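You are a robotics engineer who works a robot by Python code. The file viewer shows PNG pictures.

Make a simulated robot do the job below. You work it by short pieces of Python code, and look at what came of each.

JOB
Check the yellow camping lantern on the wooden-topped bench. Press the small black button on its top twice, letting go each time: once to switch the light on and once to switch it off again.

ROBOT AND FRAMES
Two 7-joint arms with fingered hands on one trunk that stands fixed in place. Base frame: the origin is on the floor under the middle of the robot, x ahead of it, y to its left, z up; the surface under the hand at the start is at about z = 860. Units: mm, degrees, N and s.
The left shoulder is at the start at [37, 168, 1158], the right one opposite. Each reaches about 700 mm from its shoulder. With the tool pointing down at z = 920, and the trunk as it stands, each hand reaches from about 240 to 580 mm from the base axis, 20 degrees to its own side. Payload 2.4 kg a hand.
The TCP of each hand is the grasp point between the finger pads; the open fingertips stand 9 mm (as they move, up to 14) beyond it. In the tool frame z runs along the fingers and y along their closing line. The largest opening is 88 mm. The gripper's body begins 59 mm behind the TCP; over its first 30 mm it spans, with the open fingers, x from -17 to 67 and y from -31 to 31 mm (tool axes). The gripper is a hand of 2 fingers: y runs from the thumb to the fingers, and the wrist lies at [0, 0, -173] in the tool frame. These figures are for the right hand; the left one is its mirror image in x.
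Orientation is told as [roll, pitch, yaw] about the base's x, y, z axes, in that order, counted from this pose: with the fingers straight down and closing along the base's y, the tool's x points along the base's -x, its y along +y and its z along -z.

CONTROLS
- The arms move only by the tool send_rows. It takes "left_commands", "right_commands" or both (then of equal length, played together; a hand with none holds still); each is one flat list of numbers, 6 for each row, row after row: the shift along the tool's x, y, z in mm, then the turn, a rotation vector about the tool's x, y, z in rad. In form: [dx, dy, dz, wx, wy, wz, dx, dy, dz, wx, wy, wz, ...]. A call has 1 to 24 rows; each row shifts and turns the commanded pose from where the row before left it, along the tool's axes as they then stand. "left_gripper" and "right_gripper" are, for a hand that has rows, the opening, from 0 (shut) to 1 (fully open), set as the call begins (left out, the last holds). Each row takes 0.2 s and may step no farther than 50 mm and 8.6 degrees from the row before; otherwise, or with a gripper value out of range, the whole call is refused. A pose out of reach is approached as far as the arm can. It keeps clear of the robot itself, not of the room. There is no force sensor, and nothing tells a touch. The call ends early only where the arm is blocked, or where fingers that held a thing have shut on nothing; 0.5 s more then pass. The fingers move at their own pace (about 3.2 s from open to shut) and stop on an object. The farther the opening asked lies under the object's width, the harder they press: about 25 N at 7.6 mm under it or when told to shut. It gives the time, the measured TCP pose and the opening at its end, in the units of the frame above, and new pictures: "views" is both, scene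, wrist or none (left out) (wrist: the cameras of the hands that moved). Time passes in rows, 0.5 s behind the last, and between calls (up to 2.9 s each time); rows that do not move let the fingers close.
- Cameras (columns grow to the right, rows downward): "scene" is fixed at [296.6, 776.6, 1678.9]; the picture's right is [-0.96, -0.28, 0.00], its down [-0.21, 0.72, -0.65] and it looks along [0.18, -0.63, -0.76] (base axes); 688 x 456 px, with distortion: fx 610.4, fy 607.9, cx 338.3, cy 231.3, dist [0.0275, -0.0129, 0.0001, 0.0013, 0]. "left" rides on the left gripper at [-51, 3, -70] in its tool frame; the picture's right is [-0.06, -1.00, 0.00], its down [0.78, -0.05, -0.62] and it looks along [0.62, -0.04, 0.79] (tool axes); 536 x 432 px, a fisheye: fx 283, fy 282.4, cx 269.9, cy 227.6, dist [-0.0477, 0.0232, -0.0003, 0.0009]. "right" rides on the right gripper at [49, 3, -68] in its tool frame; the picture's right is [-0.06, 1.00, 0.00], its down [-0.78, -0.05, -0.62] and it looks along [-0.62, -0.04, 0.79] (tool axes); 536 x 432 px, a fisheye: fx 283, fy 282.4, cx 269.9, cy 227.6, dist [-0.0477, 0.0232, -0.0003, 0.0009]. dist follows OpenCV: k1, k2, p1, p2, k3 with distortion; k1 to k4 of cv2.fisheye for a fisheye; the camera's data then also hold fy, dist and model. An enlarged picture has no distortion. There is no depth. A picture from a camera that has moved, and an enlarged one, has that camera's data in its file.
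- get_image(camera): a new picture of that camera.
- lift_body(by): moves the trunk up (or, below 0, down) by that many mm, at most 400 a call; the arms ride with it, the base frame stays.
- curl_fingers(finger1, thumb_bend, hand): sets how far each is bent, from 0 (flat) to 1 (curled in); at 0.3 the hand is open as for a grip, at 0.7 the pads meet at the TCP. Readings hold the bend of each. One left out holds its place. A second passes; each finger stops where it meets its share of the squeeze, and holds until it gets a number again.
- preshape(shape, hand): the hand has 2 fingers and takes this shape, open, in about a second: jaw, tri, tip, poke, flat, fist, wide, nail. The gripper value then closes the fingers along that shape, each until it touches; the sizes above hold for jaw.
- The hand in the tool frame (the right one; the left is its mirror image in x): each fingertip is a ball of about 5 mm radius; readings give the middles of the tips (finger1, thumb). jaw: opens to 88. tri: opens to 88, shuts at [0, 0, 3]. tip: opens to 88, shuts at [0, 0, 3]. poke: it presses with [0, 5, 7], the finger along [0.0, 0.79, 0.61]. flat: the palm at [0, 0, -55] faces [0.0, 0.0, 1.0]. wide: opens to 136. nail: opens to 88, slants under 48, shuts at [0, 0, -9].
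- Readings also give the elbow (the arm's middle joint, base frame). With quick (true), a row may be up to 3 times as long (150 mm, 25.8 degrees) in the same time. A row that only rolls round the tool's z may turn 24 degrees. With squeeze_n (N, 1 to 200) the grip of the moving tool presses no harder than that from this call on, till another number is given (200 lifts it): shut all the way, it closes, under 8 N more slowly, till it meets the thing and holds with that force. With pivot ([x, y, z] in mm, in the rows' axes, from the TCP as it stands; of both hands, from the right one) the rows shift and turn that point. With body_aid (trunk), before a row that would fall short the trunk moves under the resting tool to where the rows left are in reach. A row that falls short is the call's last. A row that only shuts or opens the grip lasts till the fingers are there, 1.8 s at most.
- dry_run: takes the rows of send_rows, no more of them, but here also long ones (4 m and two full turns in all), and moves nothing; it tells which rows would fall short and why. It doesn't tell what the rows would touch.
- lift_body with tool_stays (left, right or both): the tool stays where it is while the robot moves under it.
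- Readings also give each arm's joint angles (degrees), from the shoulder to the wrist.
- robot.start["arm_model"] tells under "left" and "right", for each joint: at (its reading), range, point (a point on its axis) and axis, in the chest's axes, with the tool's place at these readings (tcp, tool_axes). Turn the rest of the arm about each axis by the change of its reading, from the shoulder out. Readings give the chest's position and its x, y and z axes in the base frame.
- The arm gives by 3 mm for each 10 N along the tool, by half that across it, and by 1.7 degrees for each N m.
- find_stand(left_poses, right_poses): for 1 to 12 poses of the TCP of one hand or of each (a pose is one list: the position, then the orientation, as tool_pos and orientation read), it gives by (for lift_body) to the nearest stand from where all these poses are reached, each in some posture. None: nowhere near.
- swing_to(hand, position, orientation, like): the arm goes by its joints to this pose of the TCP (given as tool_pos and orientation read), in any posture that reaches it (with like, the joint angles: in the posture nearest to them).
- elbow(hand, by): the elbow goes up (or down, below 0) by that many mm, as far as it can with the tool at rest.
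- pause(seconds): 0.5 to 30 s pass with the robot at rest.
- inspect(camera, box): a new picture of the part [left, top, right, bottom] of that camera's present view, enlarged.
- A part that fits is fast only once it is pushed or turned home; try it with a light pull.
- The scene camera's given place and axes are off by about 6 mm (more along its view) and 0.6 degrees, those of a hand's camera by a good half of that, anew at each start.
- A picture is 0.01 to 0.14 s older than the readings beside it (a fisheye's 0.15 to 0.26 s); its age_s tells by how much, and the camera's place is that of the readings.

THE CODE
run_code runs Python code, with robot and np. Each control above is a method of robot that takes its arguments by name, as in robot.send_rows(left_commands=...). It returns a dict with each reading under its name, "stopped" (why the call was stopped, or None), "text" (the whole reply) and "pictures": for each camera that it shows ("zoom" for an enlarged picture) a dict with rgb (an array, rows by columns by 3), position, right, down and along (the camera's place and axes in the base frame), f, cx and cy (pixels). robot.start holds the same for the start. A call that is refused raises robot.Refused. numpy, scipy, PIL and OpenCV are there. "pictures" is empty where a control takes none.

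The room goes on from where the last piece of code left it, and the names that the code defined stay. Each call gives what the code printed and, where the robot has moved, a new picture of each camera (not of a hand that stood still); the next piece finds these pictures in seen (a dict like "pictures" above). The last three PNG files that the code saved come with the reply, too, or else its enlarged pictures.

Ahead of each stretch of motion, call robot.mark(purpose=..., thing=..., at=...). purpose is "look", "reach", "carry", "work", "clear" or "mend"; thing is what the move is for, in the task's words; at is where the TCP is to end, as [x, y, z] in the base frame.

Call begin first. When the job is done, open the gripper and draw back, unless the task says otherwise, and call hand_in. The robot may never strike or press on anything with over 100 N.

Request:
begin()

```text
The code runs in /workdir/runs/start0.
t: 0.0
left_tool_pos: [272.6, 360.1, 1250.6]
left_orientation: [0.1, 0.1, 0.0]
left_opening: 87.9
left_shape: jaw
left_bend: [0.3, 0.3]
left_fingertips: [[0.2, 48.3, 3.3], [-0.2, -50.0, 2.8]]
left_joint angles: [8.2, 120.5, 25.4, 91.8, -55.2, 114.7, -74.4]
left_elbow: [50.3, 393.1, 1307.4]
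right_tool_pos: [352.4, 64.8, 1281.7]
right_orientation: [-0.1, 0.0, 0.0]
right_opening: 88.2
right_shape: jaw
right_bend: [0.3, 0.3]
right_fingertips: [[-0.3, 49.0, 4.4], [-0.2, -49.3, 3.3]]
right_joint angles: [135.3, -2.7, -84.8, 53.2, 123.9, -115.1, -24.4]
right_elbow: [237.2, -131.2, 1335.8]
trunk travel left (down, up): [-388.0, 462.0]
chest position: [20.4, 1.8, 1159.0]
chest axes: [[0.9975, -0.0001, -0.0713], [0.0, 1.0, -0.0018], [0.0713, 0.0018, 0.9975]]
at 0 s; pictures: scene, right, left
```

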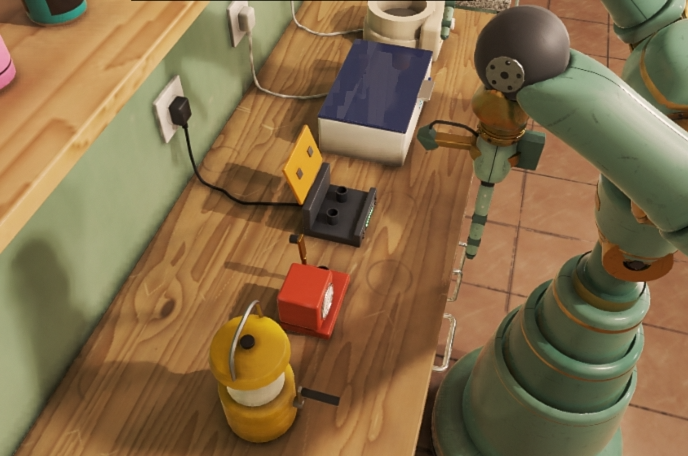

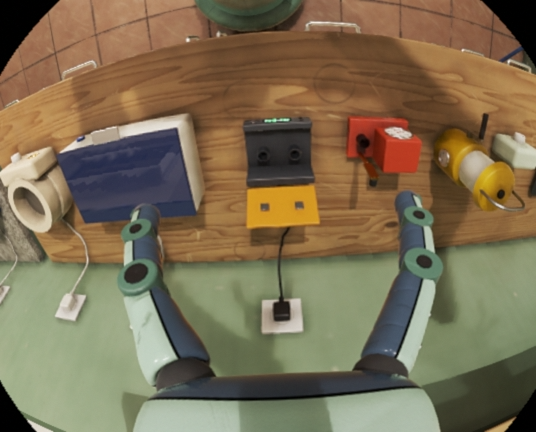

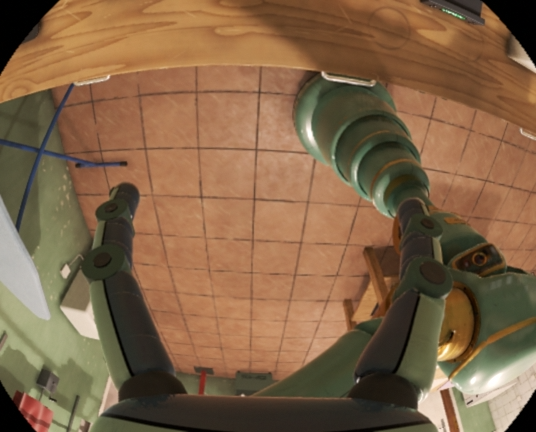

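```python
import json
from PIL import Image
S=robot.start
print(S.keys())
for k,p in S['pictures'].items():
    print(k,{a:(b if a!='rgb' else b.shape) for a,b in p.items()})
print(S['arm_model'])
z1=robot.inspect(camera='scene',box=[180,280,360,456])
z2=robot.inspect(camera='right',box=[420,105,536,225])
for z in (z1,z2):
    print(z['text'])
    print({a:(b if a!='rgb' else b.shape) for a,b in z['pictures']['zoom'].items()})
```

```text
dict_keys(['stopped', 'text', 't', 'left_tool_pos', 'left_orientation', 'left_opening', 'left_shape', 'left_bend', 'left_fingertips', 'left_joint angles', 'left_elbow', 'right_tool_pos', 'right_orientation', 'right_opening', 'right_shape', 'right_bend', 'right_fingertips', 'right_joint angles', 'right_elbow', 'trunk travel left (down, up)', 'chest position', 'chest axes', 'pictures', 'arm_model'])
scene {'position': array([ 296.6,  776.6, 1678.9]), 'right': array([-0.9593, -0.2825,  0.    ]), 'down': array([-0.2135,  0.725 , -0.6548]), 'along': array([ 0.185 , -0.6281, -0.7558]), 'f': 610.4, 'cx': 338.3, 'cy': 231.3, 'fy': 607.9, 'dist': array([ 0.0275, -0.0129,  0.0001,  0.0013,  0.    ]), 'model': 'radial', 'age_s': 0.096, 'rgb': (456, 688, 3)}
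right {'position': array([ 302.6,   68.8, 1351. ]), 'right': array([ 0.061 ,  0.9982, -0.0012]), 'down': array([ 0.7853, -0.0473,  0.6173]), 'along': array([ 0.6161, -0.0386, -0.7867]), 'f': 283.0, 'cx': 269.9, 'cy': 227.6, 'fy': 282.4, 'dist': array([-0.0477,  0.0232, -0.0003,  0.0009]), 'model': 'fisheye', 'age_s': 0.161, 'rgb': (432, 536, 3)}
left {'position': array([ 324.3,  363.6, 1320.8]), 'right': array([ 0.0639, -0.9979,  0.0016]), 'down': array([-0.7835, -0.0492,  0.6194]), 'along': array([-0.6181, -0.0409, -0.7851]), 'f': 283.0, 'cx': 269.9, 'cy': 227.6, 'fy': 282.4, 'dist': array([-0.0477,  0.0232, -0.0003,  0.0009]), 'model': 'fisheye', 'age_s': 0.176, 'rgb': (432, 536, 3)}
{'left': {'at': [8.21, 120.49, 25.4, 91.82, -55.2, 114.74, -74.36], 'range': [[-66.0, 170.0], [-23.0, 147.0], [-147.0, 147.0], [2.0, 144.0], [-164.0, 164.0], [-115.0, 115.0], [-172.0, 172.0]], 'point': [[16.8, 101.7, 0.4], [16.8, 165.7, 0.5], [10.8, 235.6, 41.4], [19.9, 392.5, 150.3], [85.9, 396.3, 203.0], [228.8, 354.6, 284.5], [232.8, 354.8, 229.6]], 'axis': [[0.0001, -1.0, -0.0018], [0.9894, -0.0001, 0.1454], [0.0739, -0.8608, -0.5036], [0.5375, 0.4597, -0.707], [-0.842, 0.2456, -0.4804], [0.268, 0.9631, 0.0227], [-0.0729, -0.0032, 0.9973]], 'slides': [False, False, False, False, False, False, False], 'tcp': [241.4, 355.2, 111.9], 'tool_axes': [[-0.9973, -0.0006, -0.0729], [-0.0009, 1.0, 0.0032], [0.0729, 0.0032, -0.9973]]}, 'right': {'at': [135.26, -2.67, -84.81, 53.18, 123.88, -115.08, -24.43], 'range': [[-66.0, 170.0], [-23.0, 147.0], [-147.0, 147.0], [2.0, 144.0], [-164.0, 164.0], [-115.0, 115.0], [-172.0, 172.0]], 'point': [[16.8, -105.8, 0.0], [16.9, -169.9, -0.1], [73.7, -166.2, 57.6], [203.8, -130.3, 193.2], [248.2, -79.9, 244.4], [306.3, 59.9, 321.2], [310.3, 60.0, 266.3]], 'axis':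 [[0.0001, -1.0, -0.0018], [0.7122, 0.0013, -0.702], [0.7012, 0.0455, 0.7115], [-0.7063, -0.0917, 0.702], [0.3425, 0.8235, 0.4522], [0.9081, -0.4137, 0.0655], [0.0731, 0.0026, -0.9973]], 'slides': [False, False, False, False, False, False, False], 'tcp': [319.0, 60.3, 148.6], 'tool_axes': [[-0.9973, 0.0, -0.0731], [-0.0002, 1.0, 0.0026], [0.0731, 0.0026, -0.9973]]}}
2.57 times; it has an f, cx and cy of its own
{'position': array([ 296.6,  776.6, 1678.9]), 'right': array([-0.9593, -0.2825,  0.    ]), 'down': array([-0.2135,  0.725 , -0.6548]), 'along': array([ 0.185 , -0.6281, -0.7558]), 'f': 1568.9, 'cx': 519.2, 'cy': -125.6, 'age_s': 0.096, 'rgb': (452, 688, 3)}
1.85 times; it has an f, cx and cy of its own
{'position': array([ 302.6,   68.8, 1351. ]), 'right': array([ 0.061 ,  0.9982, -0.0012]), 'down': array([ 0.7853, -0.0473,  0.6173]), 'along': array([ 0.6161, -0.0386, -0.7867]), 'f': 522.3, 'cx': -310.9, 'cy': 466.0, 'age_s': 0.161, 'rgb': (536, 536, 3)}
at 0 s; pictures: 002_zoom.png, 003_zoom.png
```

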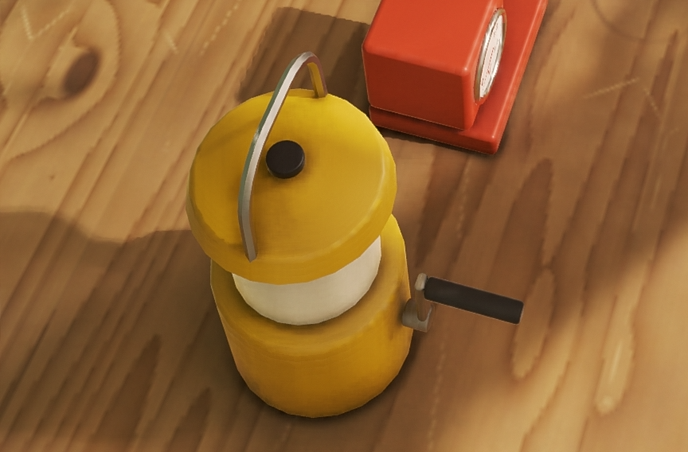

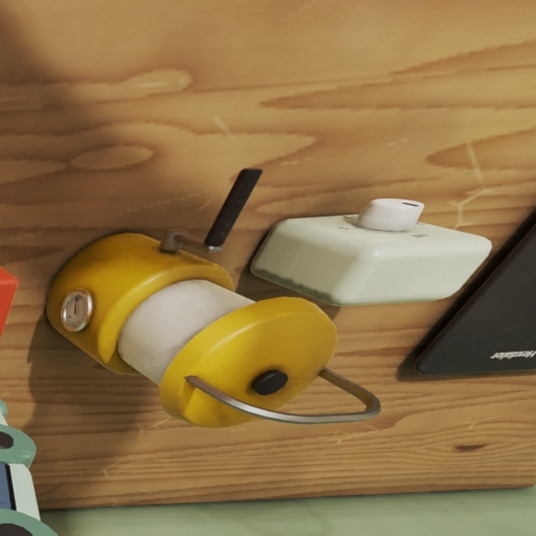

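```python
import cv2
def ray(p,u,v):
    if p.get('model')=='fisheye':
        K=np.array([[p['f'],0,p['cx']],[0,p['fy'],p['cy']],[0,0,1]])
        x,y=cv2.fisheye.undistortPoints(np.array([[[u,v]]],float),K,np.array(p['dist'],float))[0,0]
    elif p.get('model')=='radial':
        K=np.array([[p['f'],0,p['cx']],[0,p['fy'],p['cy']],[0,0,1]])
        x,y=cv2.undistortPoints(np.array([[[u,v]]],float),K,np.array(p['dist'],float))[0,0]
    else:
        x=(u-p['cx'])/p['f'];y=(v-p['cy'])/p['f']
    d=x*p['right']+y*p['down']+p['along']
    return np.array(p['position'],float),d/np.linalg.norm(d)
def tri(*rays):
    A=np.zeros((3,3));b=np.zeros(3)
    for o,d in rays:
        M=np.eye(3)-np.outer(d,d);A+=M;b+=M@o
    P=np.linalg.solve(A,b)
    return P,[round(float(np.linalg.norm(np.cross(P-o,d))),1) for o,d in rays]
def onz(r,z):
    o,d=r;return o+d*(z-o[2])/d[2]
def proj(p,P):
    P=np.atleast_2d(np.array(P,float))-p['position']
    X=np.stack([P@p['right'],P@p['down'],P@p['along']],1)
    if p.get('model')=='fisheye':
        K=np.array([[p['f'],0,p['cx']],[0,p['fy'],p['cy']],[0,0,1]])
        return cv2.fisheye.projectPoints(X[None],np.zeros(3),np.zeros(3),K,np.array(p['dist'],float))[0][0]
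    if p.get('model')=='radial':
        K=np.array([[p['f'],0,p['cx']],[0,p['fy'],p['cy']],[0,0,1]])
        return cv2.projectPoints(X,np.zeros(3),np.zeros(3),K,np.array(p['dist'],float))[0][:,0]
    return X[:,:2]/X[:,2:]*p['f']+[p['cx'],p['cy']]
np.set_printoptions(precision=2,suppress=True)
a=z1['pictures']['zoom'];b=z2['pictures']['zoom']
print('button',tri(ray(a,285,157),ray(b,271,382)))
print('bail foot -y',tri(ray(a,321,96),ray(b,190,380)))
print('bail foot +y',tri(ray(a,251,258),ray(b,322,373)))
print('crank end',tri(ray(a,521,312),ray(b,251,171)))
z3=robot.inspect(camera='scene',box=[195,295,305,395])
z4=robot.inspect(camera='right',box=[465,155,530,220])
```

```text
button (array([ 502.5 ,  446.59, 1042.22]), [5.0, 5.0])
bail foot -y (array([ 503.55,  403.57, 1030.51]), [3.9, 3.9])
bail foot +y (array([ 503.51,  492.22, 1029.43]), [3.4, 3.4])
crank end (array([390.2 , 445.24, 948.41]), [3.2, 3.2])
at 0 s; pictures: 004_zoom.png, 005_zoom.png
```

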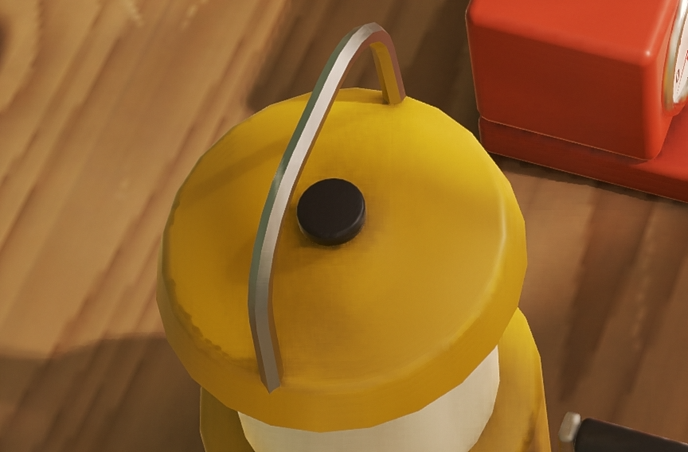

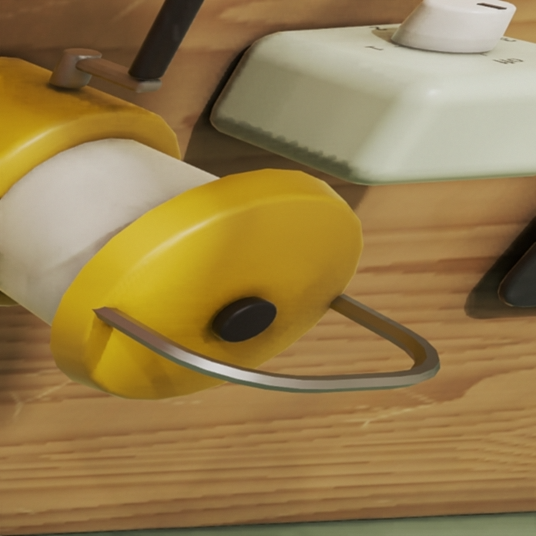

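```python
a=z3['pictures']['zoom'];b=z4['pictures']['zoom']
print('button',tri(ray(a,331,207),ray(b,248,321)))
fa,_=tri(ray(a,394,102),ray(b,98,313));fb,_=tri(ray(a,272,389),ray(b,337,301));print(fa,fb)
def onx(r,x):
    o,d=r;return o+d*(x-o[0])/d[0]
print('right cam')
for uv in [(98,313),(337,301),(248,321)]:
    print(onz(ray(b,*uv),1030),onz(ray(b,*uv),1042))
for uv in [(98,313),(150,342),(200,367),(280,382),(350,383),(410,380),(433,365),(422,345),(385,322),(337,301)]:
    print(uv,onx(ray(b,*uv),506))
print('scene')
for uv in [(394,102),(272,389),(331,207)]:
    print(onz(ray(a,*uv),1030),onz(ray(a,*uv),1042))
for uv in [(394,102),(385,50),(370,28),(345,50),(320,100),(295,155),(272,215),(259,290),(262,340),(272,389)]:
    print(uv,onx(ray(a,*uv),501))
print('button diam',np.linalg.norm(onz(ray(a,297,210),1042)-onz(ray(a,366,210),1042)))
print('lid diam',np.linalg.norm(onz(ray(a,157,260),1025)-onz(ray(a,527,250),1025)))
print(S['text'])
```

```text
button (array([ 502.64,  446.65, 1043.01]), [4.7, 4.7])
[ 503.86  402.84 1028.46] [ 503.09  492.84 1028.72]
right cam
[ 498.21  400.26 1030.  ] [ 490.9   387.87 1042.  ]
[ 498.39  490.04 1030.  ] [ 491.07  474.29 1042.  ]
[ 505.44  461.08 1030.  ] [ 497.86  446.42 1042.  ]
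(98, 313) [ 506.    413.46 1017.22]
(150, 342) [ 506.    416.01 1040.63]
(200, 367) [ 506.    419.72 1059.19]
(280, 382) [ 506.    437.89 1071.11]
(350, 383) [ 506.    459.56 1073.78]
(410, 380) [ 506.    480.06 1073.73]
(433, 365) [ 506.    496.27 1065.22]
(422, 345) [ 506.    505.39 1052.01]
(385, 322) [ 506.    508.41 1034.91]
(337, 301) [ 506.    506.41 1017.53]
scene
[ 507.61  402.15 1030.  ] [ 503.71  409.08 1042.  ]
[ 506.24  492.34 1030.  ] [ 502.36  497.6  1042.  ]
[ 511.84  438.18 1030.  ] [ 507.86  444.44 1042.  ]
(394, 102) [ 501.    413.89 1050.34]
(385, 50) [ 501.    413.85 1075.17]
(370, 28) [ 501.    419.52 1093.28]
(345, 50) [ 501.    433.69 1103.48]
(320, 100) [ 501.    449.82 1104.64]
(295, 155) [ 501.    465.94 1104.25]
(272, 215) [ 501.    481.29 1101.07]
(259, 290) [ 501.    494.02 1086.84]
(262, 340) [ 501.    498.1  1069.24]
(272, 389) [ 501.    499.45 1046.21]
button diam 18.250141398968804
lid diam 99.01888739608361
t: 0.0
left_tool_pos: [272.6, 360.1, 1250.6]
left_orientation: [0.1, 0.1, 0.0]
left_opening: 87.9
left_shape: jaw
left_bend: [0.3, 0.3]
left_fingertips: [[0.2, 48.3, 3.3], [-0.2, -50.0, 2.8]]
left_joint angles: [8.2, 120.5, 25.4, 91.8, -55.2, 114.7, -74.4]
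left_elbow: [50.3, 393.1, 1307.4]
right_tool_pos: [352.4, 64.8, 1281.7]
right_orientation: [-0.1, 0.0, 0.0]
right_opening: 88.2
right_shape: jaw
right_bend: [0.3, 0.3]
right_fingertips: [[-0.3, 49.0, 4.4], [-0.2, -49.3, 3.3]]
right_joint angles: [135.3, -2.7, -84.8, 53.2, 123.9, -115.1, -24.4]
right_elbow: [237.2, -131.2, 1335.8]
trunk travel left (down, up): [-388.0, 462.0]
chest position: [20.4, 1.8, 1159.0]
chest axes: [[0.9975, -0.0001, -0.0713], [0.0, 1.0, -0.0018], [0.0713, 0.0018, 0.9975]]
at 0 s; pictures: none, as the robot has not moved
```

```python
for uv in [(98,313),(150,342),(200,367),(280,382),(350,383),(410,380),(433,365),(422,345),(385,322),(337,301)]:
    print(uv,onx(ray(b,*uv),498.3))
print('scene')
for uv in [(394,102),(385,50),(370,28),(345,50),(320,100),(295,155),(272,215),(259,290),(262,340),(272,389)]:
    print(uv,onx(ray(a,*uv),507.3))
z5=robot.inspect(camera='scene',box=[400,60,580,280])
z6=robot.inspect(camera='scene',box=[0,0,300,300])
z7=robot.inspect(camera='right',box=[400,60,536,300])
```

```text
(98, 313) [ 498.3   400.41 1029.85]
(150, 342) [ 498.3   402.86 1052.38]
(200, 367) [ 498.3   406.44 1070.24]
(280, 382) [ 498.3   423.92 1081.7 ]
(350, 383) [ 498.3   444.76 1084.28]
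(410, 380) [ 498.3   464.49 1084.23]
(433, 365) [ 498.3   480.09 1076.04]
(422, 345) [ 498.3   488.86 1063.33]
(385, 322) [ 498.3   491.76 1046.87]
(337, 301) [ 498.3   489.84 1030.15]
scene
(394, 102) [ 507.3   402.71 1030.96]
(385, 50) [ 507.3   402.67 1056.56]
(370, 28) [ 507.3   408.52 1075.23]
(345, 50) [ 507.3   423.12 1085.75]
(320, 100) [ 507.3   439.75 1086.95]
(295, 155) [ 507.3   456.36 1086.54]
(272, 215) [ 507.3   472.18 1083.26]
(259, 290) [ 507.3   485.31 1068.6 ]
(262, 340) [ 507.3   489.51 1050.45]
(272, 389) [ 507.3   490.9  1026.71]
at 0 s; pictures: 006_zoom.png, 007_zoom.png, 008_zoom.png
```

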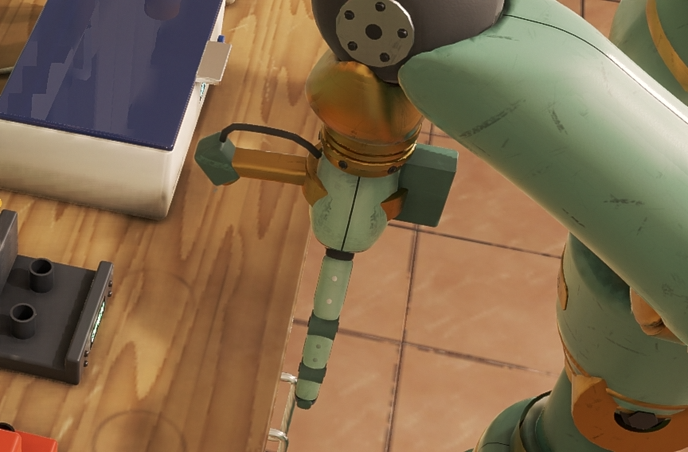

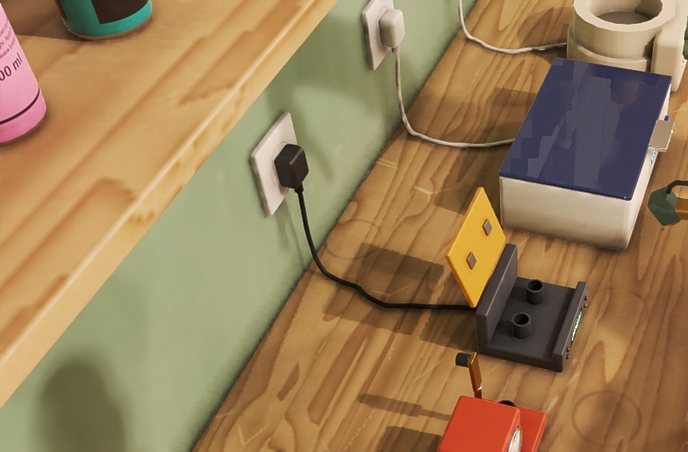

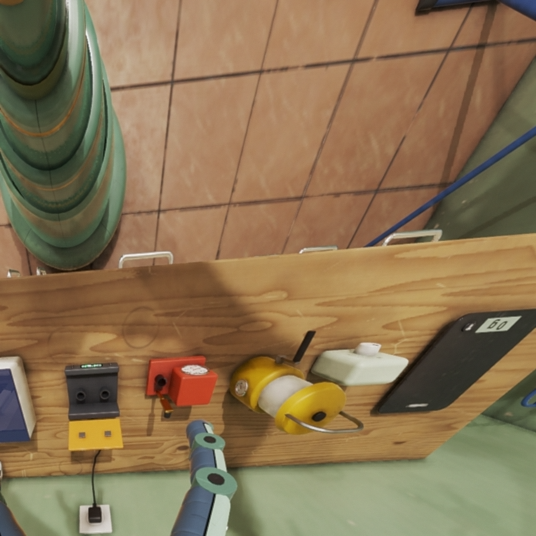

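```python
sc=S['pictures']['scene']
print('wall foot',onz(ray(sc,190,180),860),onz(ray(sc,30,430),860))
print('bench edge',onz(ray(sc,418,450),860),onz(ray(sc,465,215),860))
for z in (1250,1300,1350,1400,1450):
    print('shelf edge',z,onz(ray(sc,2,250),z),onz(ray(sc,185,2),z))
robot.mark(purpose='reach',thing='small black button on the yellow lantern',at=[503,447,1055])
r=robot.preshape(shape='poke',hand='left')
print(r['text'])
```

```text
wall foot [806.09  51.17 860.  ] [801.75 564.37 860.  ]
bench edge [283.33 441.7  860.  ] [287.71  -6.54 860.  ]
shelf edge 1250 [ 686.01  527.23 1250.  ] [ 721.68   78.66 1250.  ]
shelf edge 1300 [ 640.62  556.3  1300.  ] [ 672.13  160.03 1300.  ]
shelf edge 1350 [ 595.22  585.37 1350.  ] [ 622.57  241.39 1350.  ]
shelf edge 1400 [ 549.82  614.44 1400.  ] [ 573.02  322.75 1400.  ]
shelf edge 1450 [ 504.43  643.51 1450.  ] [ 523.46  404.12 1450.  ]
t: 1.6
left_tool_pos: [272.4, 359.9, 1250.7]
left_orientation: [0.0, 0.1, 0.0]
left_opening: 0.0
left_shape: poke
left_bend: [0.79, 0.34]
left_fingertips: [[-0.4, 7.9, -18.4], [0.0, 0.8, 2.9]]
left_joint angles: [8.2, 120.5, 25.4, 91.8, -55.1, 114.8, -74.3]
left_elbow: [50.3, 393.1, 1307.4]
right_tool_pos: [352.3, 64.9, 1281.8]
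right_orientation: [-0.1, 0.1, 0.0]
right_opening: 88.2
right_shape: jaw
right_bend: [0.3, 0.3]
right_fingertips: [[-0.3, 49.0, 4.4], [-0.2, -49.3, 3.3]]
right_joint angles: [135.3, -2.7, -84.8, 53.1, 123.9, -115.2, -24.5]
right_elbow: [237.2, -131.2, 1335.8]
trunk travel left (down, up): [-388.0, 462.0]
chest position: [20.4, 1.8, 1159.0]
chest axes: [[0.9975, -0.0001, -0.0713], [0.0, 1.0, -0.0018], [0.0713, 0.0018, 0.9975]]
at 2 s; pictures: scene, left
```

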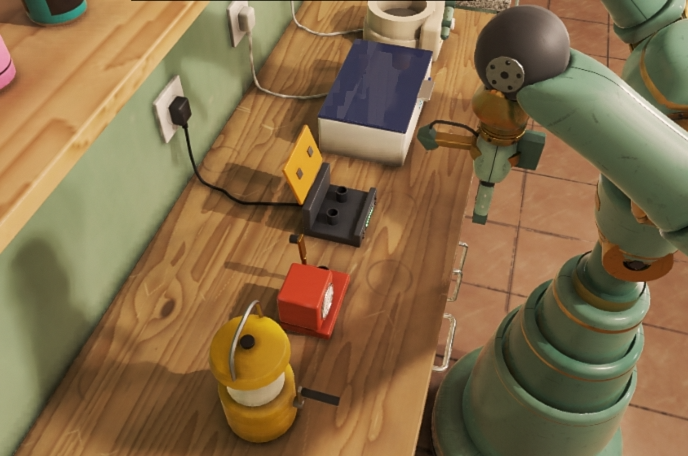

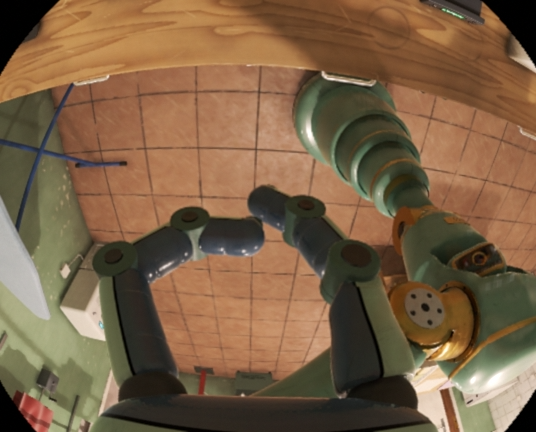

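```python
from scipy.spatial.transform import Rotation as Rot, Slerp
R0=np.diag([-1.,1,-1])
def Rof(o): return Rot.from_euler('xyz',o,degrees=True).as_matrix()@R0
def ori(R): return Rot.from_matrix(R@R0.T).as_euler('xyz',degrees=True)
def pose(r): return np.array(r['left_tool_pos'],float),Rof(r['left_orientation'])
P,R=pose(r)
zz=robot.inspect(camera='left',box=[80,160,400,400])
L=seen['left']
def intool(p,u,v,x=0):
    o,d=ray(p,u,v);o=R.T@(o-P);d=R.T@d
    return o+d*(x-o[0])/d[0]
for n,uv,x in [('tip',(264,201),0),('j3',(305,207),-7),('j2',(355,257),-8),('j1',(385,385),0),('f tip',(248,236),0),('f j3',(189,216),-7),('f j2',(114,257),-8),('f j1',(152,385),0)]:
    print(n,intool(L,*uv,x))
print(R.T@(L['position']-P),R.T@L['right'],R.T@L['down'],R.T@L['along'])
```

```text
tip [0.   2.07 9.78]
j3 [-7.   -9.58 -3.05]
j2 [ -8.   -19.38 -24.36]
j1 [  0.   -22.79 -53.66]
f tip [ 0.    6.35 -8.9 ]
f j3 [ -7.   22.5 -10.1]
f j2 [ -8.    37.26 -28.75]
f j1 [  0.    22.61 -54.56]
[-51.68   3.6  -70.29] [-0.06 -1.   -0.  ] [ 0.78 -0.05 -0.62] [ 0.62 -0.04  0.79]
at 2 s; pictures: 011_zoom.png
```

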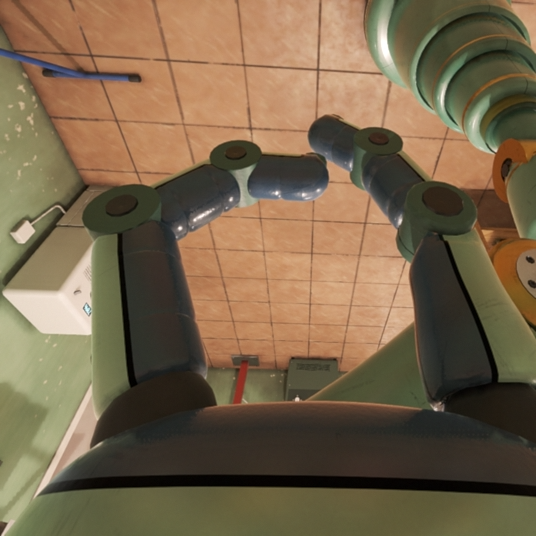

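```python
L0=S['pictures']['left'];P0,Rs=pose(S)
print(proj(L0,[P0+Rs@np.array(t) for t in S['left_fingertips']]))
print(proj(L,[P+R@np.array(t) for t in r['left_fingertips']]))
def crop(p,box,s,pts=(),name=None):
    im=Image.fromarray(p['rgb']).crop(box).resize(((box[2]-box[0])*s,(box[3]-box[1])*s),Image.BICUBIC)
    im=np.array(im)
    for u,v in pts:
        cv2.drawMarker(im,(int((u-box[0]+.5)*s),int((v-box[1]+.5)*s)),(0,255,0),cv2.MARKER_CROSS,10,1)
    if name: Image.fromarray(im).save(name)
    return im
p0=proj(L0,[P0+Rs@np.array(t) for t in S['left_fingertips']]);p1=proj(L,[P+R@np.array(t) for t in r['left_fingertips']])
im=np.hstack([crop(L0,(85,170,165,270),4,p0),crop(L0,(375,170,455,270),4,p0),crop(L,(200,170,330,270),4,p1)])
Image.fromarray(im).save('tips.png')
Lp=L
```

```text
[[129.82 207.25]
 [409.99 221.21]]
[[239.99 258.13]
 [267.69 212.97]]
at 2 s; pictures: tips.png
```

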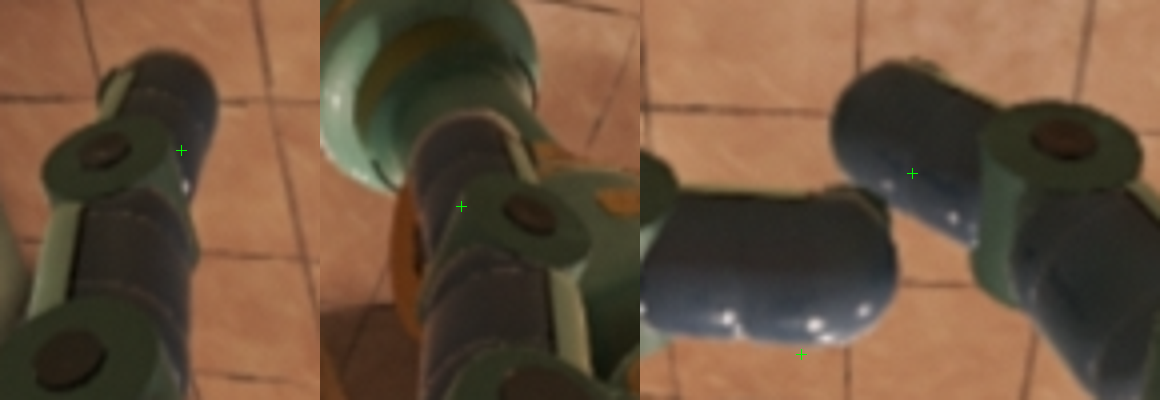

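```python
from scipy.optimize import least_squares
camT=dict(L);camT['position']=R.T@(L['position']-P)
for k in('right','down','along'):camT[k]=R.T@L[k]
obs=np.array([(125.3,194.5),(410.2,210),(245.8,236.5),(263.3,200.8)])
tp=np.array([[0,48.7,3.4],[0,-49.7,3],[0,7.9,-18.4],[0,.8,2.9]])
nrm=np.array([[0,1,0],[0,-1,0],[0,-.15,.99],[0,-.61,.79]])
def res(x):
    c=dict(camT);c['position']=camT['position']+x[:3]
    return np.r_[((proj(c,tp+x[3]*nrm)-obs)/1.8).ravel(),x[:3]/3.5,x[3]/2]
f=least_squares(res,np.zeros(4));print(f.x,f.fun)
dcam=f.x[:3]
TIP=np.array([0,.8,3.2])
def rows_to(P,R,P1,R1,n,ease=True,mid=None):
    sl=Slerp([0,1],Rot.from_matrix([R,R1]));out=[];Pp,Rp=P,R
    for i in range(1,n+1):
        s=i/n
        if ease:s=s*s*(3-2*s)
        Pn=P+(P1-P)*s if mid is None else (1-s)**2*P+2*s*(1-s)*mid+s*s*P1
        Rn=sl(s).as_matrix()
        out+=list(Rp.T@(Pn-Pp))+list(Rot.from_matrix(Rp.T@Rn).as_rotvec());Pp,Rp=Pn,Rn
    return [float(v) for v in out]
Rg=Rof([0,-50,10]);print(Rg)
B=np.array([502.6,446.7,1043.])
fw=np.array([np.cos(np.radians(10)),np.sin(np.radians(10)),0])
P1=B+np.array([0,0,45])-70*fw-Rg@TIP
print(P1)
rows=rows_to(P,R,P1,Rg,12)
print(robot.dry_run(left_commands=rows+rows_to(P1,Rg,B+[0,0,15]-Rg@TIP,Rg,4)+rows_to(B+[0,0,15],Rg,B,Rg,2))['text'])
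```

```text
[ 2.44 -0.53 -3.77  1.5 ] [ 0.85  0.09 -0.4  -0.04 -3.05  1.33  3.37 -1.43  0.7  -0.15 -1.08  0.75]
[[-0.63 -0.17  0.75]
 [-0.11  0.98  0.13]
 [-0.77  0.   -0.64]]
[ 431.39  433.33 1090.06]
every row is in reach
left fingertips at the last pose, as now bent (base frame): [[484.0, 450.0, 1059.0], [502.0, 445.0, 1045.0]]
at 2 s; pictures: scene
```

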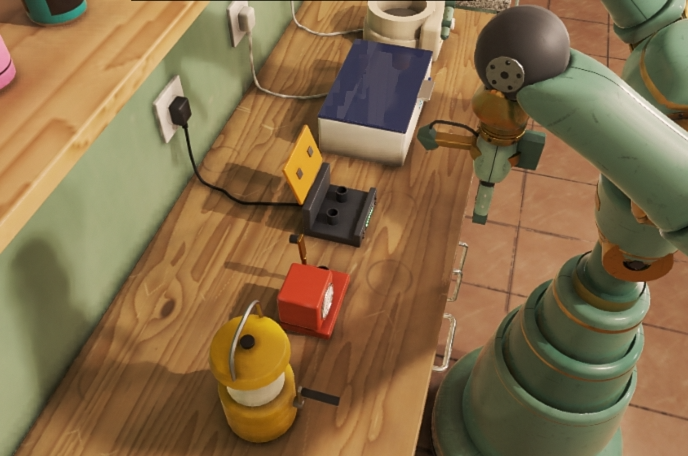

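```python
alg=np.array([[0,0,1],[0,0,1],[0,-.99,-.15],[0,.79,.61]])
def res(x):
    c=dict(camT);c['position']=camT['position']+x[:3]
    return np.r_[((proj(c,tp+x[3]*nrm+x[4]*alg)-obs)/1.8).ravel(),x[:3]/3.5,x[3:]/2]
f=least_squares(res,np.zeros(5));print(f.x,f.fun)
dcam=f.x[:3]
robot.mark(purpose='reach',thing='small black button on the yellow lantern',at=[float(v) for v in P1])
r=robot.send_rows(left_commands=rows,views='both')
print(r['text'])
r1=r
z8=robot.inspect(camera='left',box=[190,110,350,260])
z9=robot.inspect(camera='scene',box=[195,260,395,410])
```

```text
[ 1.58 -1.09 -3.59  2.67  1.64] [-0.26 -0.02 -0.87 -0.18 -0.4   1.81  1.37 -1.88  0.45 -0.31 -1.03  1.33
  0.82]
t: 4.5
left_tool_pos: [431.6, 431.9, 1089.8]
left_orientation: [-0.3, -50.0, 10.0]
left_opening: 0.0
left_shape: poke
left_bend: [0.81, 0.34]
left_fingertips: [[0.4, 6.9, -22.2], [0.0, 0.8, 2.9]]
left_joint angles: [32.3, 97.0, -24.2, 105.9, -106.7, 47.1, -58.3]
left_elbow: [48.6, 438.8, 1186.3]
right_tool_pos: [352.2, 64.9, 1281.9]
right_orientation: [-0.1, 0.1, 0.0]
right_opening: 88.2
right_shape: jaw
right_bend: [0.3, 0.3]
right_fingertips: [[-0.3, 49.0, 4.4], [-0.7, -50.2, 3.0]]
right_joint angles: [135.3, -2.7, -84.8, 53.1, 123.9, -115.2, -24.4]
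right_elbow: [237.2, -131.2, 1335.8]
left joints allow a turn about the tool's z of: [120.0, -230.0]
trunk travel left (down, up): [-388.0, 462.0]
chest position: [20.4, 2.0, 1158.9]
chest axes: [[0.9974, -0.0001, -0.0714], [0.0, 1.0, -0.002], [0.0714, 0.002, 0.9974]]
at 4 s; pictures: scene, left, 015_zoom.png, 016_zoom.png
```

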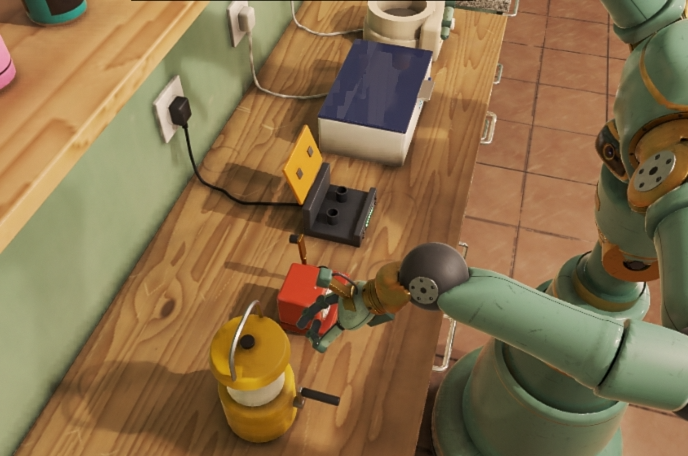

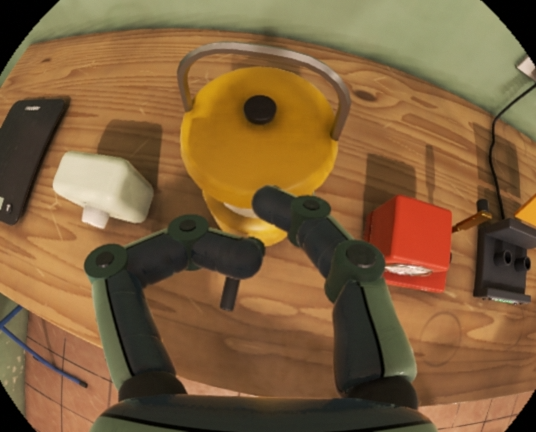

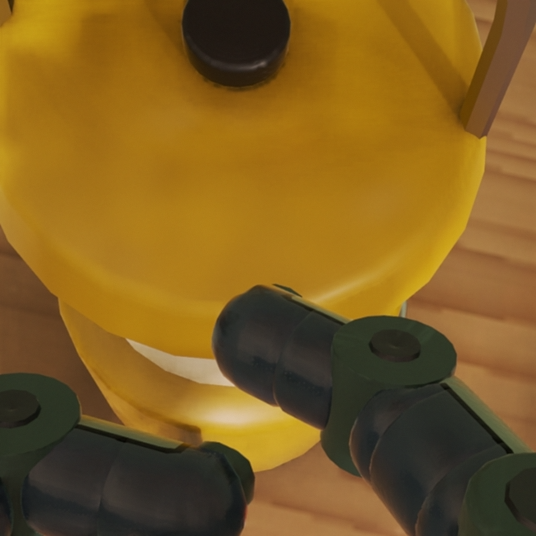

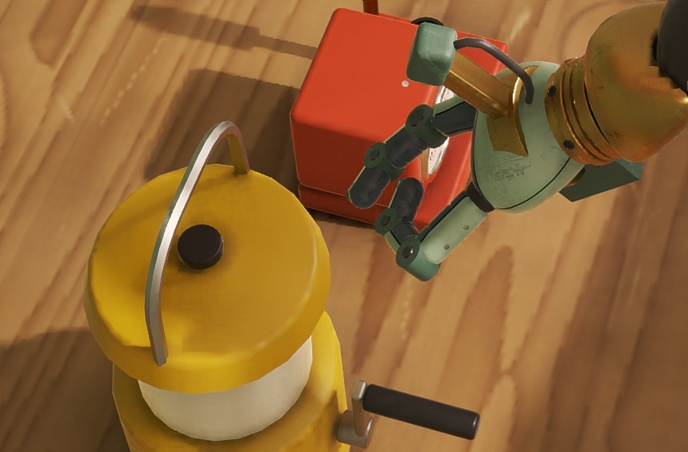

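```python
P,R=pose(r)
z10=robot.inspect(camera='left',box=[160,20,370,190])
L1=seen['left']
p1=proj(L1,[P+R@np.array(t) for t in r['left_fingertips']]);print(p1)
Image.fromarray(z10['pictures']['zoom']['rgb']).save('z10.png')
crop(L1,(200,170,330,290),5,p1,'tips.png')
s9=z9['pictures']['zoom']
print(proj(s9,[P+R@np.array(t) for t in r['left_fingertips']]),proj(s9,B))
```

```text
[[244.72 276.62]
 [269.3  217.68]]
[[430.94 199.91]
 [382.24 203.4 ]] [[209.92 250.4 ]]
at 4 s; pictures: z10.png, tips.png
```

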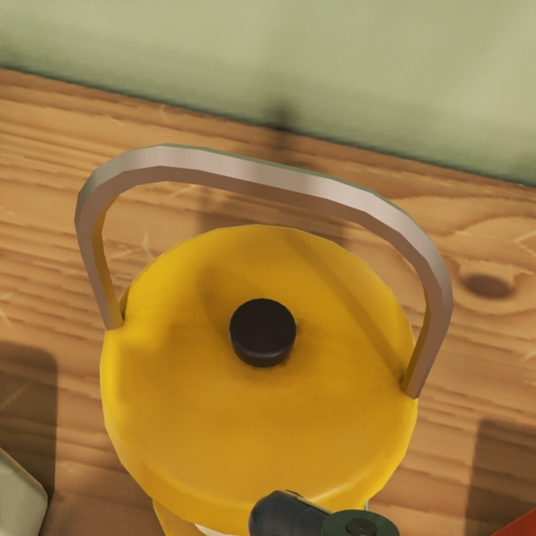

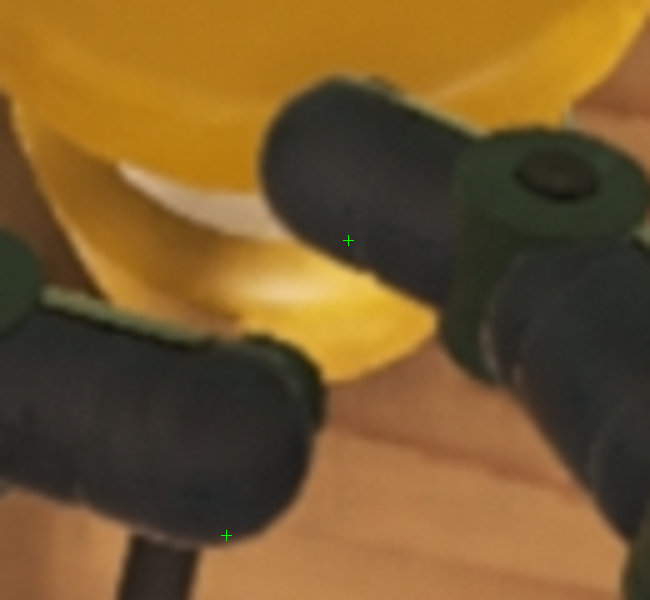

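```python
obs=np.array([(125.3,194.5),(410.2,210),(241.9,258.1),(268.1,202.5)])
tp=np.array([[0,48.7,3.4],[0,-49.7,3],[0,6.9,-22.2],[0,.8,2.9]])
nrm=np.array([[0,1,0],[0,-1,0],[0,-.35,.94],[0,-.61,.79]])
alg=np.array([[0,0,1],[0,0,1],[0,-.94,-.35],[0,.79,.61]])
camT=dict(L1);camT['position']=R.T@(L1['position']-P)
for k in('right','down','along'):camT[k]=R.T@L1[k]
print(camT['position'])
f=least_squares(res,np.zeros(5));print(f.x,f.fun)
camPos=camT['position']+f.x[:3]
def fixL(p,P,R):
    q=dict(p);q['position']=P+R@camPos;return q
tipW=P+R@(tp[3]+f.x[3]*nrm[3]+f.x[4]*alg[3])
o,d=ray(s9,364,193);e=(tipW-o)-d*((tipW-o)@d);print('scene shift',e,'tip',tipW)
def fixS(p):
    q=dict(p);q['position']=p['position']+e;return q
l10=fixL(z10['pictures']['zoom'],P,R)
print('button',tri(ray(l10,263,326),ray(fixS(a),331,207)),tri(ray(l10,263,326),ray(fixS(a),331,207),ray(b,248,321)))
print('feet',tri(ray(l10,411,395),ray(fixS(a),394,102)),tri(ray(l10,116,326),ray(fixS(a),272,389)))
for z in (1040,1043,1046): print(z,onz(ray(l10,263,326),z),np.linalg.norm(onz(ray(l10,229,328),z)-onz(ray(l10,297,328),z)),np.linalg.norm(onz(ray(l10,411,395),z-13)-onz(ray(l10,116,326),z-13)))
```

```text
[-53.1    3.75 -69.75]
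[ 5.27 -1.04 -1.08  0.13  0.24] [ 0.66  0.75  0.6   0.72 -0.05 -0.37 -0.81 -0.62  1.51 -0.3  -0.31  0.06
  0.12]
scene shift [-7.29  1.15 -2.46] tip [ 433.82  433.2  1087.78]
button (array([ 498.32,  449.24, 1046.76]), [0.2, 0.2]) (array([ 499.54,  448.18, 1042.56]), [2.2, 0.9, 2.0])
feet (array([ 500.2 ,  403.5 , 1027.85]), [0.0, 0.0]) (array([ 499.02,  494.12, 1029.94]), [0.9, 0.9])
1040 [ 503.4   450.17 1040.  ] 19.054823917065494 91.96707908573585
1043 [ 501.23  449.73 1043.  ] 18.62162747865448 90.06378293800216
1046 [ 499.06  449.29 1046.  ] 18.18843104024354 88.16048679026841
at 4 s; pictures: none, as the robot has not moved
```

```python
B=np.array([500,449.2,1044.])
Pc,Rc=P1.copy(),Rg.copy()   # commanded pose
R2=Rof([0,-50,5])
P2=B+np.array([0,0,15])-R2@TIP
err=P-Pc;print(err)
robot.mark(purpose='reach',thing='small black button on the yellow lantern',at=[float(v) for v in P2])
r=robot.send_rows(left_commands=rows_to(P,R,P2,R2,7),views='both')
print(r['text']);r2=r
P,R=pose(r)
z11=robot.inspect(camera='left',box=[200,150,340,290])
z12=robot.inspect(camera='scene',box=[195,285,325,410])
```

```text
[ 0.21 -1.43 -0.26]
t: 7.2
left_tool_pos: [496.6, 449.6, 1062.3]
left_orientation: [-0.1, -49.9, 5.4]
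left_opening: 0.0
left_shape: poke
left_bend: [0.81, 0.34]
left_fingertips: [[0.4, 6.9, -22.2], [0.0, 0.8, 2.9]]
left_joint angles: [45.5, 70.8, -21.9, 85.5, -114.2, 59.8, -81.1]
left_elbow: [121.4, 419.6, 1098.7]
right_tool_pos: [352.3, 65.0, 1281.8]
right_orientation: [-0.1, 0.1, 0.0]
right_opening: 88.2
right_shape: jaw
right_bend: [0.3, 0.3]
right_fingertips: [[-0.3, 49.0, 4.4], [-0.7, -50.2, 3.0]]
right_joint angles: [135.3, -2.7, -84.7, 53.2, 123.9, -115.2, -24.3]
right_elbow: [237.2, -131.2, 1335.8]
left joints allow a turn about the tool's z of: [90.0, -290.0]
trunk travel left (down, up): [-388.0, 462.0]
chest position: [20.9, 2.1, 1158.9]
chest axes: [[0.9974, -0.0002, -0.0718], [0.0, 1.0, -0.002], [0.0718, 0.002, 0.9974]]
at 7 s; pictures: scene, left, 020_zoom.png, 021_zoom.png
```

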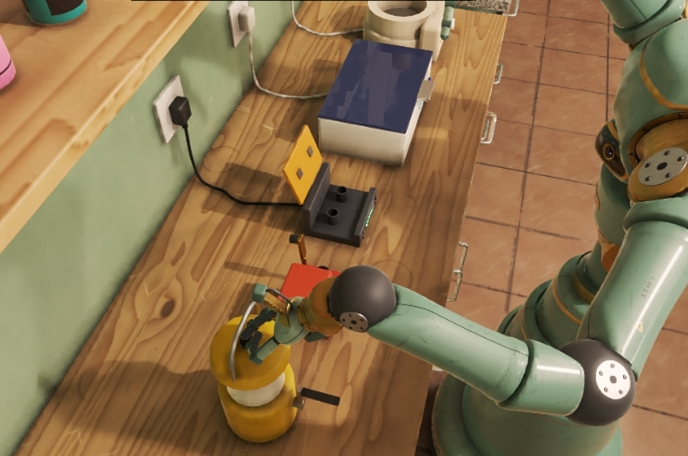

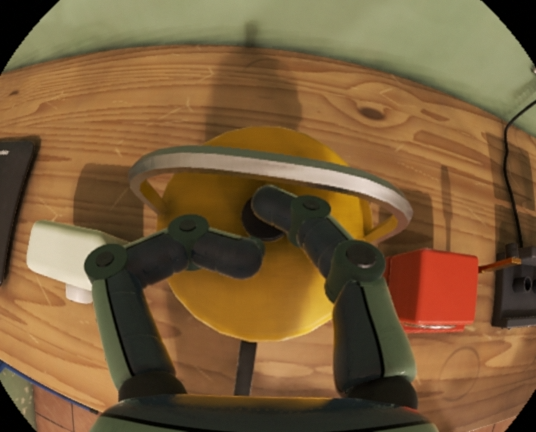

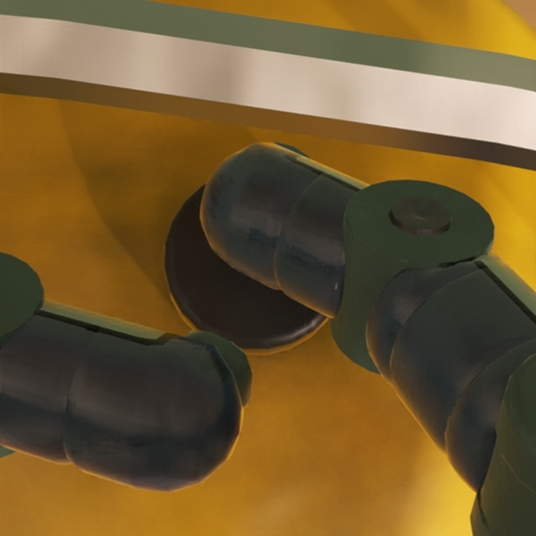

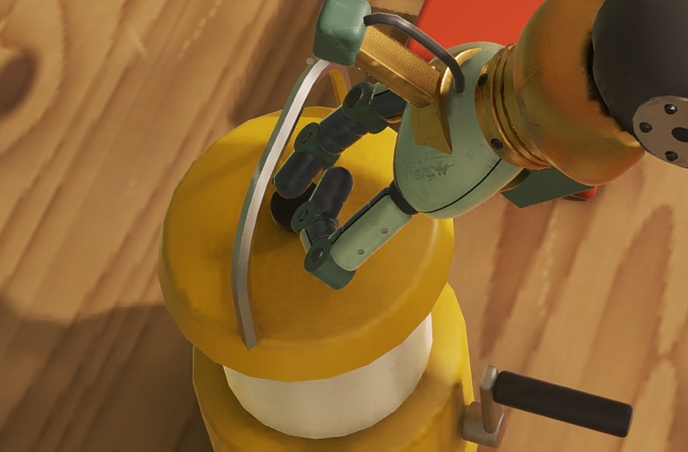

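```python
l11=fixL(z11['pictures']['zoom'],P,R)
print(R.T@(z11['pictures']['zoom']['position']-P),R.T@l11['along'],camT['along'])
print(tri(ray(l10,263,326),ray(l11,257,257)),tri(ray(l10,263,326),ray(l11,257,257),ray(fixS(a),331,207)))
for z in (1040,1043,1046): print(z,onz(ray(l11,257,257),z),np.linalg.norm(onz(ray(l11,164,258),z)-onz(ray(l11,257,258),z))*2)
print('tip',P+R@TIP, proj(l11,P+R@TIP))
```

```text
[-51.87   2.   -70.21] [ 0.62 -0.04  0.79] [ 0.62 -0.04  0.79]
(array([ 497.42,  449.51, 1048.  ]), [0.5, 0.5]) (array([ 497.81,  449.59, 1047.34]), [0.6, 0.6, 0.2])
1040 [ 499.25  450.01 1040.  ] 19.425088860841356
1043 [ 498.5   450.02 1043.  ] 18.867469349867523
1046 [ 497.75  450.03 1046.  ] 18.309849838893822
tip [ 498.96  450.62 1060.24] [[257.87 202.39]]
at 7 s; pictures: none, as the robot has not moved
```

```python
def shift(R,dW,fr):
    out=[]
    for k in fr: out+=list(R.T@(np.array(dW,float)*k))+[0,0,0]
    return [float(v) for v in out]
d=np.array([-0.8,-0.6,-15.])
robot.mark(purpose='work',thing='small black button on the yellow lantern',at=[float(v) for v in P+d])
r=robot.send_rows(left_commands=shift(R,d,[.3,.3,.2,.2]),views='both')
print(r['text']);r3=r
z13=robot.inspect(camera='left',box=[200,150,340,290])
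z14=robot.inspect(camera='scene',box=[195,285,325,410])
```

```text
t: 8.4
left_tool_pos: [496.0, 446.9, 1054.0]
left_orientation: [0.1, -50.5, 5.2]
left_opening: 0.0
left_shape: poke
left_bend: [0.81, 0.9]
left_fingertips: [[0.4, 6.9, -22.2], [0.2, 2.7, 2.2]]
left_joint angles: [42.9, 71.2, -21.7, 85.9, -114.3, 56.8, -80.5]
left_elbow: [117.5, 421.3, 1097.8]
right_tool_pos: [352.2, 64.3, 1281.6]
right_orientation: [-0.1, 0.1, 0.0]
right_opening: 88.2
right_shape: jaw
right_bend: [0.3, 0.3]
right_fingertips: [[-0.3, 49.0, 4.4], [-0.7, -50.2, 3.0]]
right_joint angles: [135.2, -3.0, -84.8, 52.8, 123.8, -115.2, -24.5]
right_elbow: [237.9, -122.4, 1337.8]
left joints allow a turn about the tool's z of: [90.0, -290.0]
trunk travel left (down, up): [-388.0, 462.0]
chest position: [21.2, 0.2, 1159.6]
chest axes: [[0.9975, -0.0003, -0.0712], [0.0003, 1.0, -0.0006], [0.0712, 0.0005, 0.9975]]
at 8 s; pictures: scene, left, 024_zoom.png, 025_zoom.png
```

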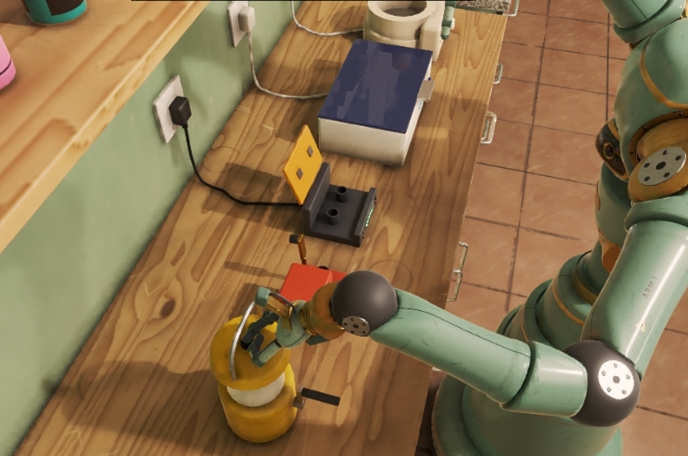

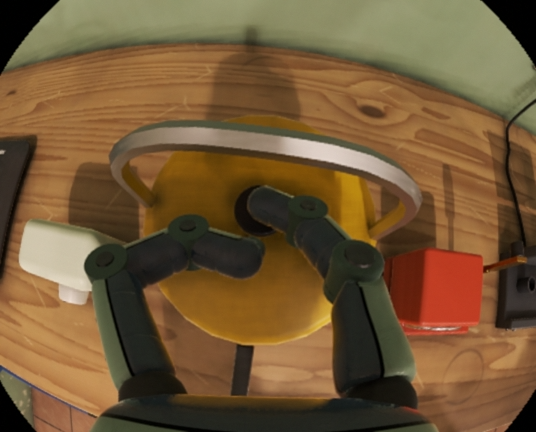

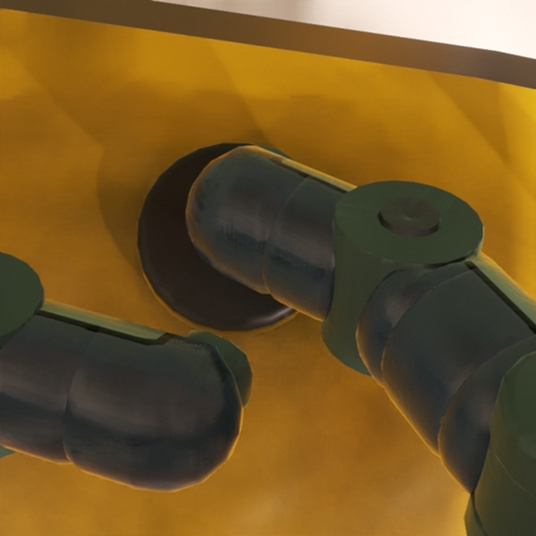

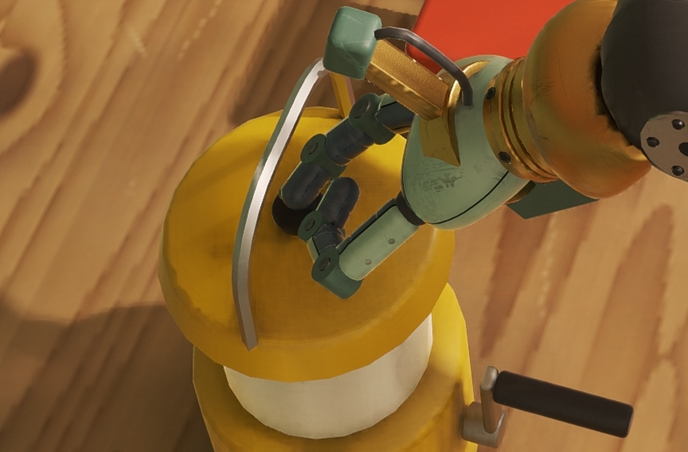

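```python
z15=robot.inspect(camera='scene',box=[195,295,305,395])
A=z3['pictures']['zoom']['rgb'];Bb=z15['pictures']['zoom']['rgb']
im=np.hstack([crop({'rgb':A},(270,150,400,280),4),crop({'rgb':Bb},(270,150,400,280),4)])
Image.fromarray(im).save('cmp.png')
for z in (z12,z14):
    g=z['pictures']['zoom']['rgb'];print(g[390:425,280:360].mean((0,1)),g[380:440,20:150].mean((0,1)))
Image.fromarray(np.hstack([z12['pictures']['zoom']['rgb'][:,130:520],z14['pictures']['zoom']['rgb'][:,130:520]])).save('cmp2.png')
print(z15['text'])
```

```text
[170.   147.59 107.72] [94.84 64.78 35.01]
[170.38 147.85 107.91] [94.7  64.64 34.91]
4.51 times; it has an f, cx and cy of its own
at 8 s; pictures: cmp.png, cmp2.png
```

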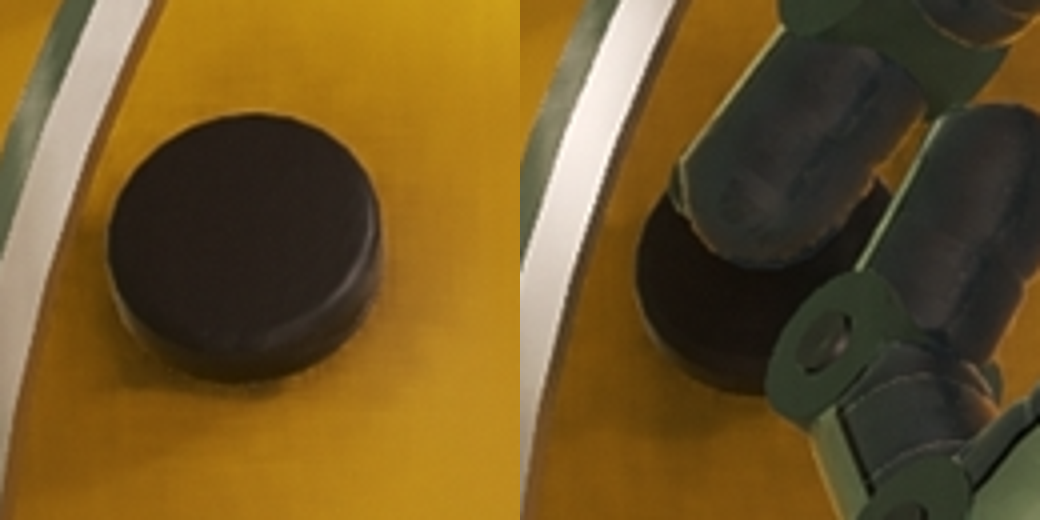

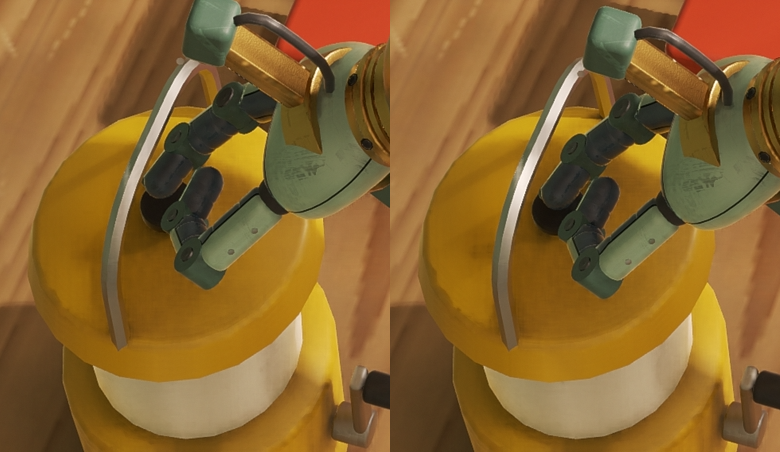

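```python
P,R=pose(r)
Ph=np.array([496.0,449.3,1063.])
robot.mark(purpose='work',thing='small black button on the yellow lantern',at=[float(v) for v in Ph])
print(robot.dry_run(left_commands=shift(R,[0,0,15.5],[.3,.4,.3]))['text'])
print(robot.dry_run(left_commands=[0,0,0,0,0,0])['text'])
```

```text
every row is in reach
left fingertips at the last pose, as now bent (base frame): [[478.0, 454.0, 1078.0], [497.0, 450.0, 1062.0]]
every row is in reach
left fingertips at the last pose, as now bent (base frame): [[478.0, 454.0, 1062.0], [497.0, 450.0, 1047.0]]
at 8 s; pictures: scene
```

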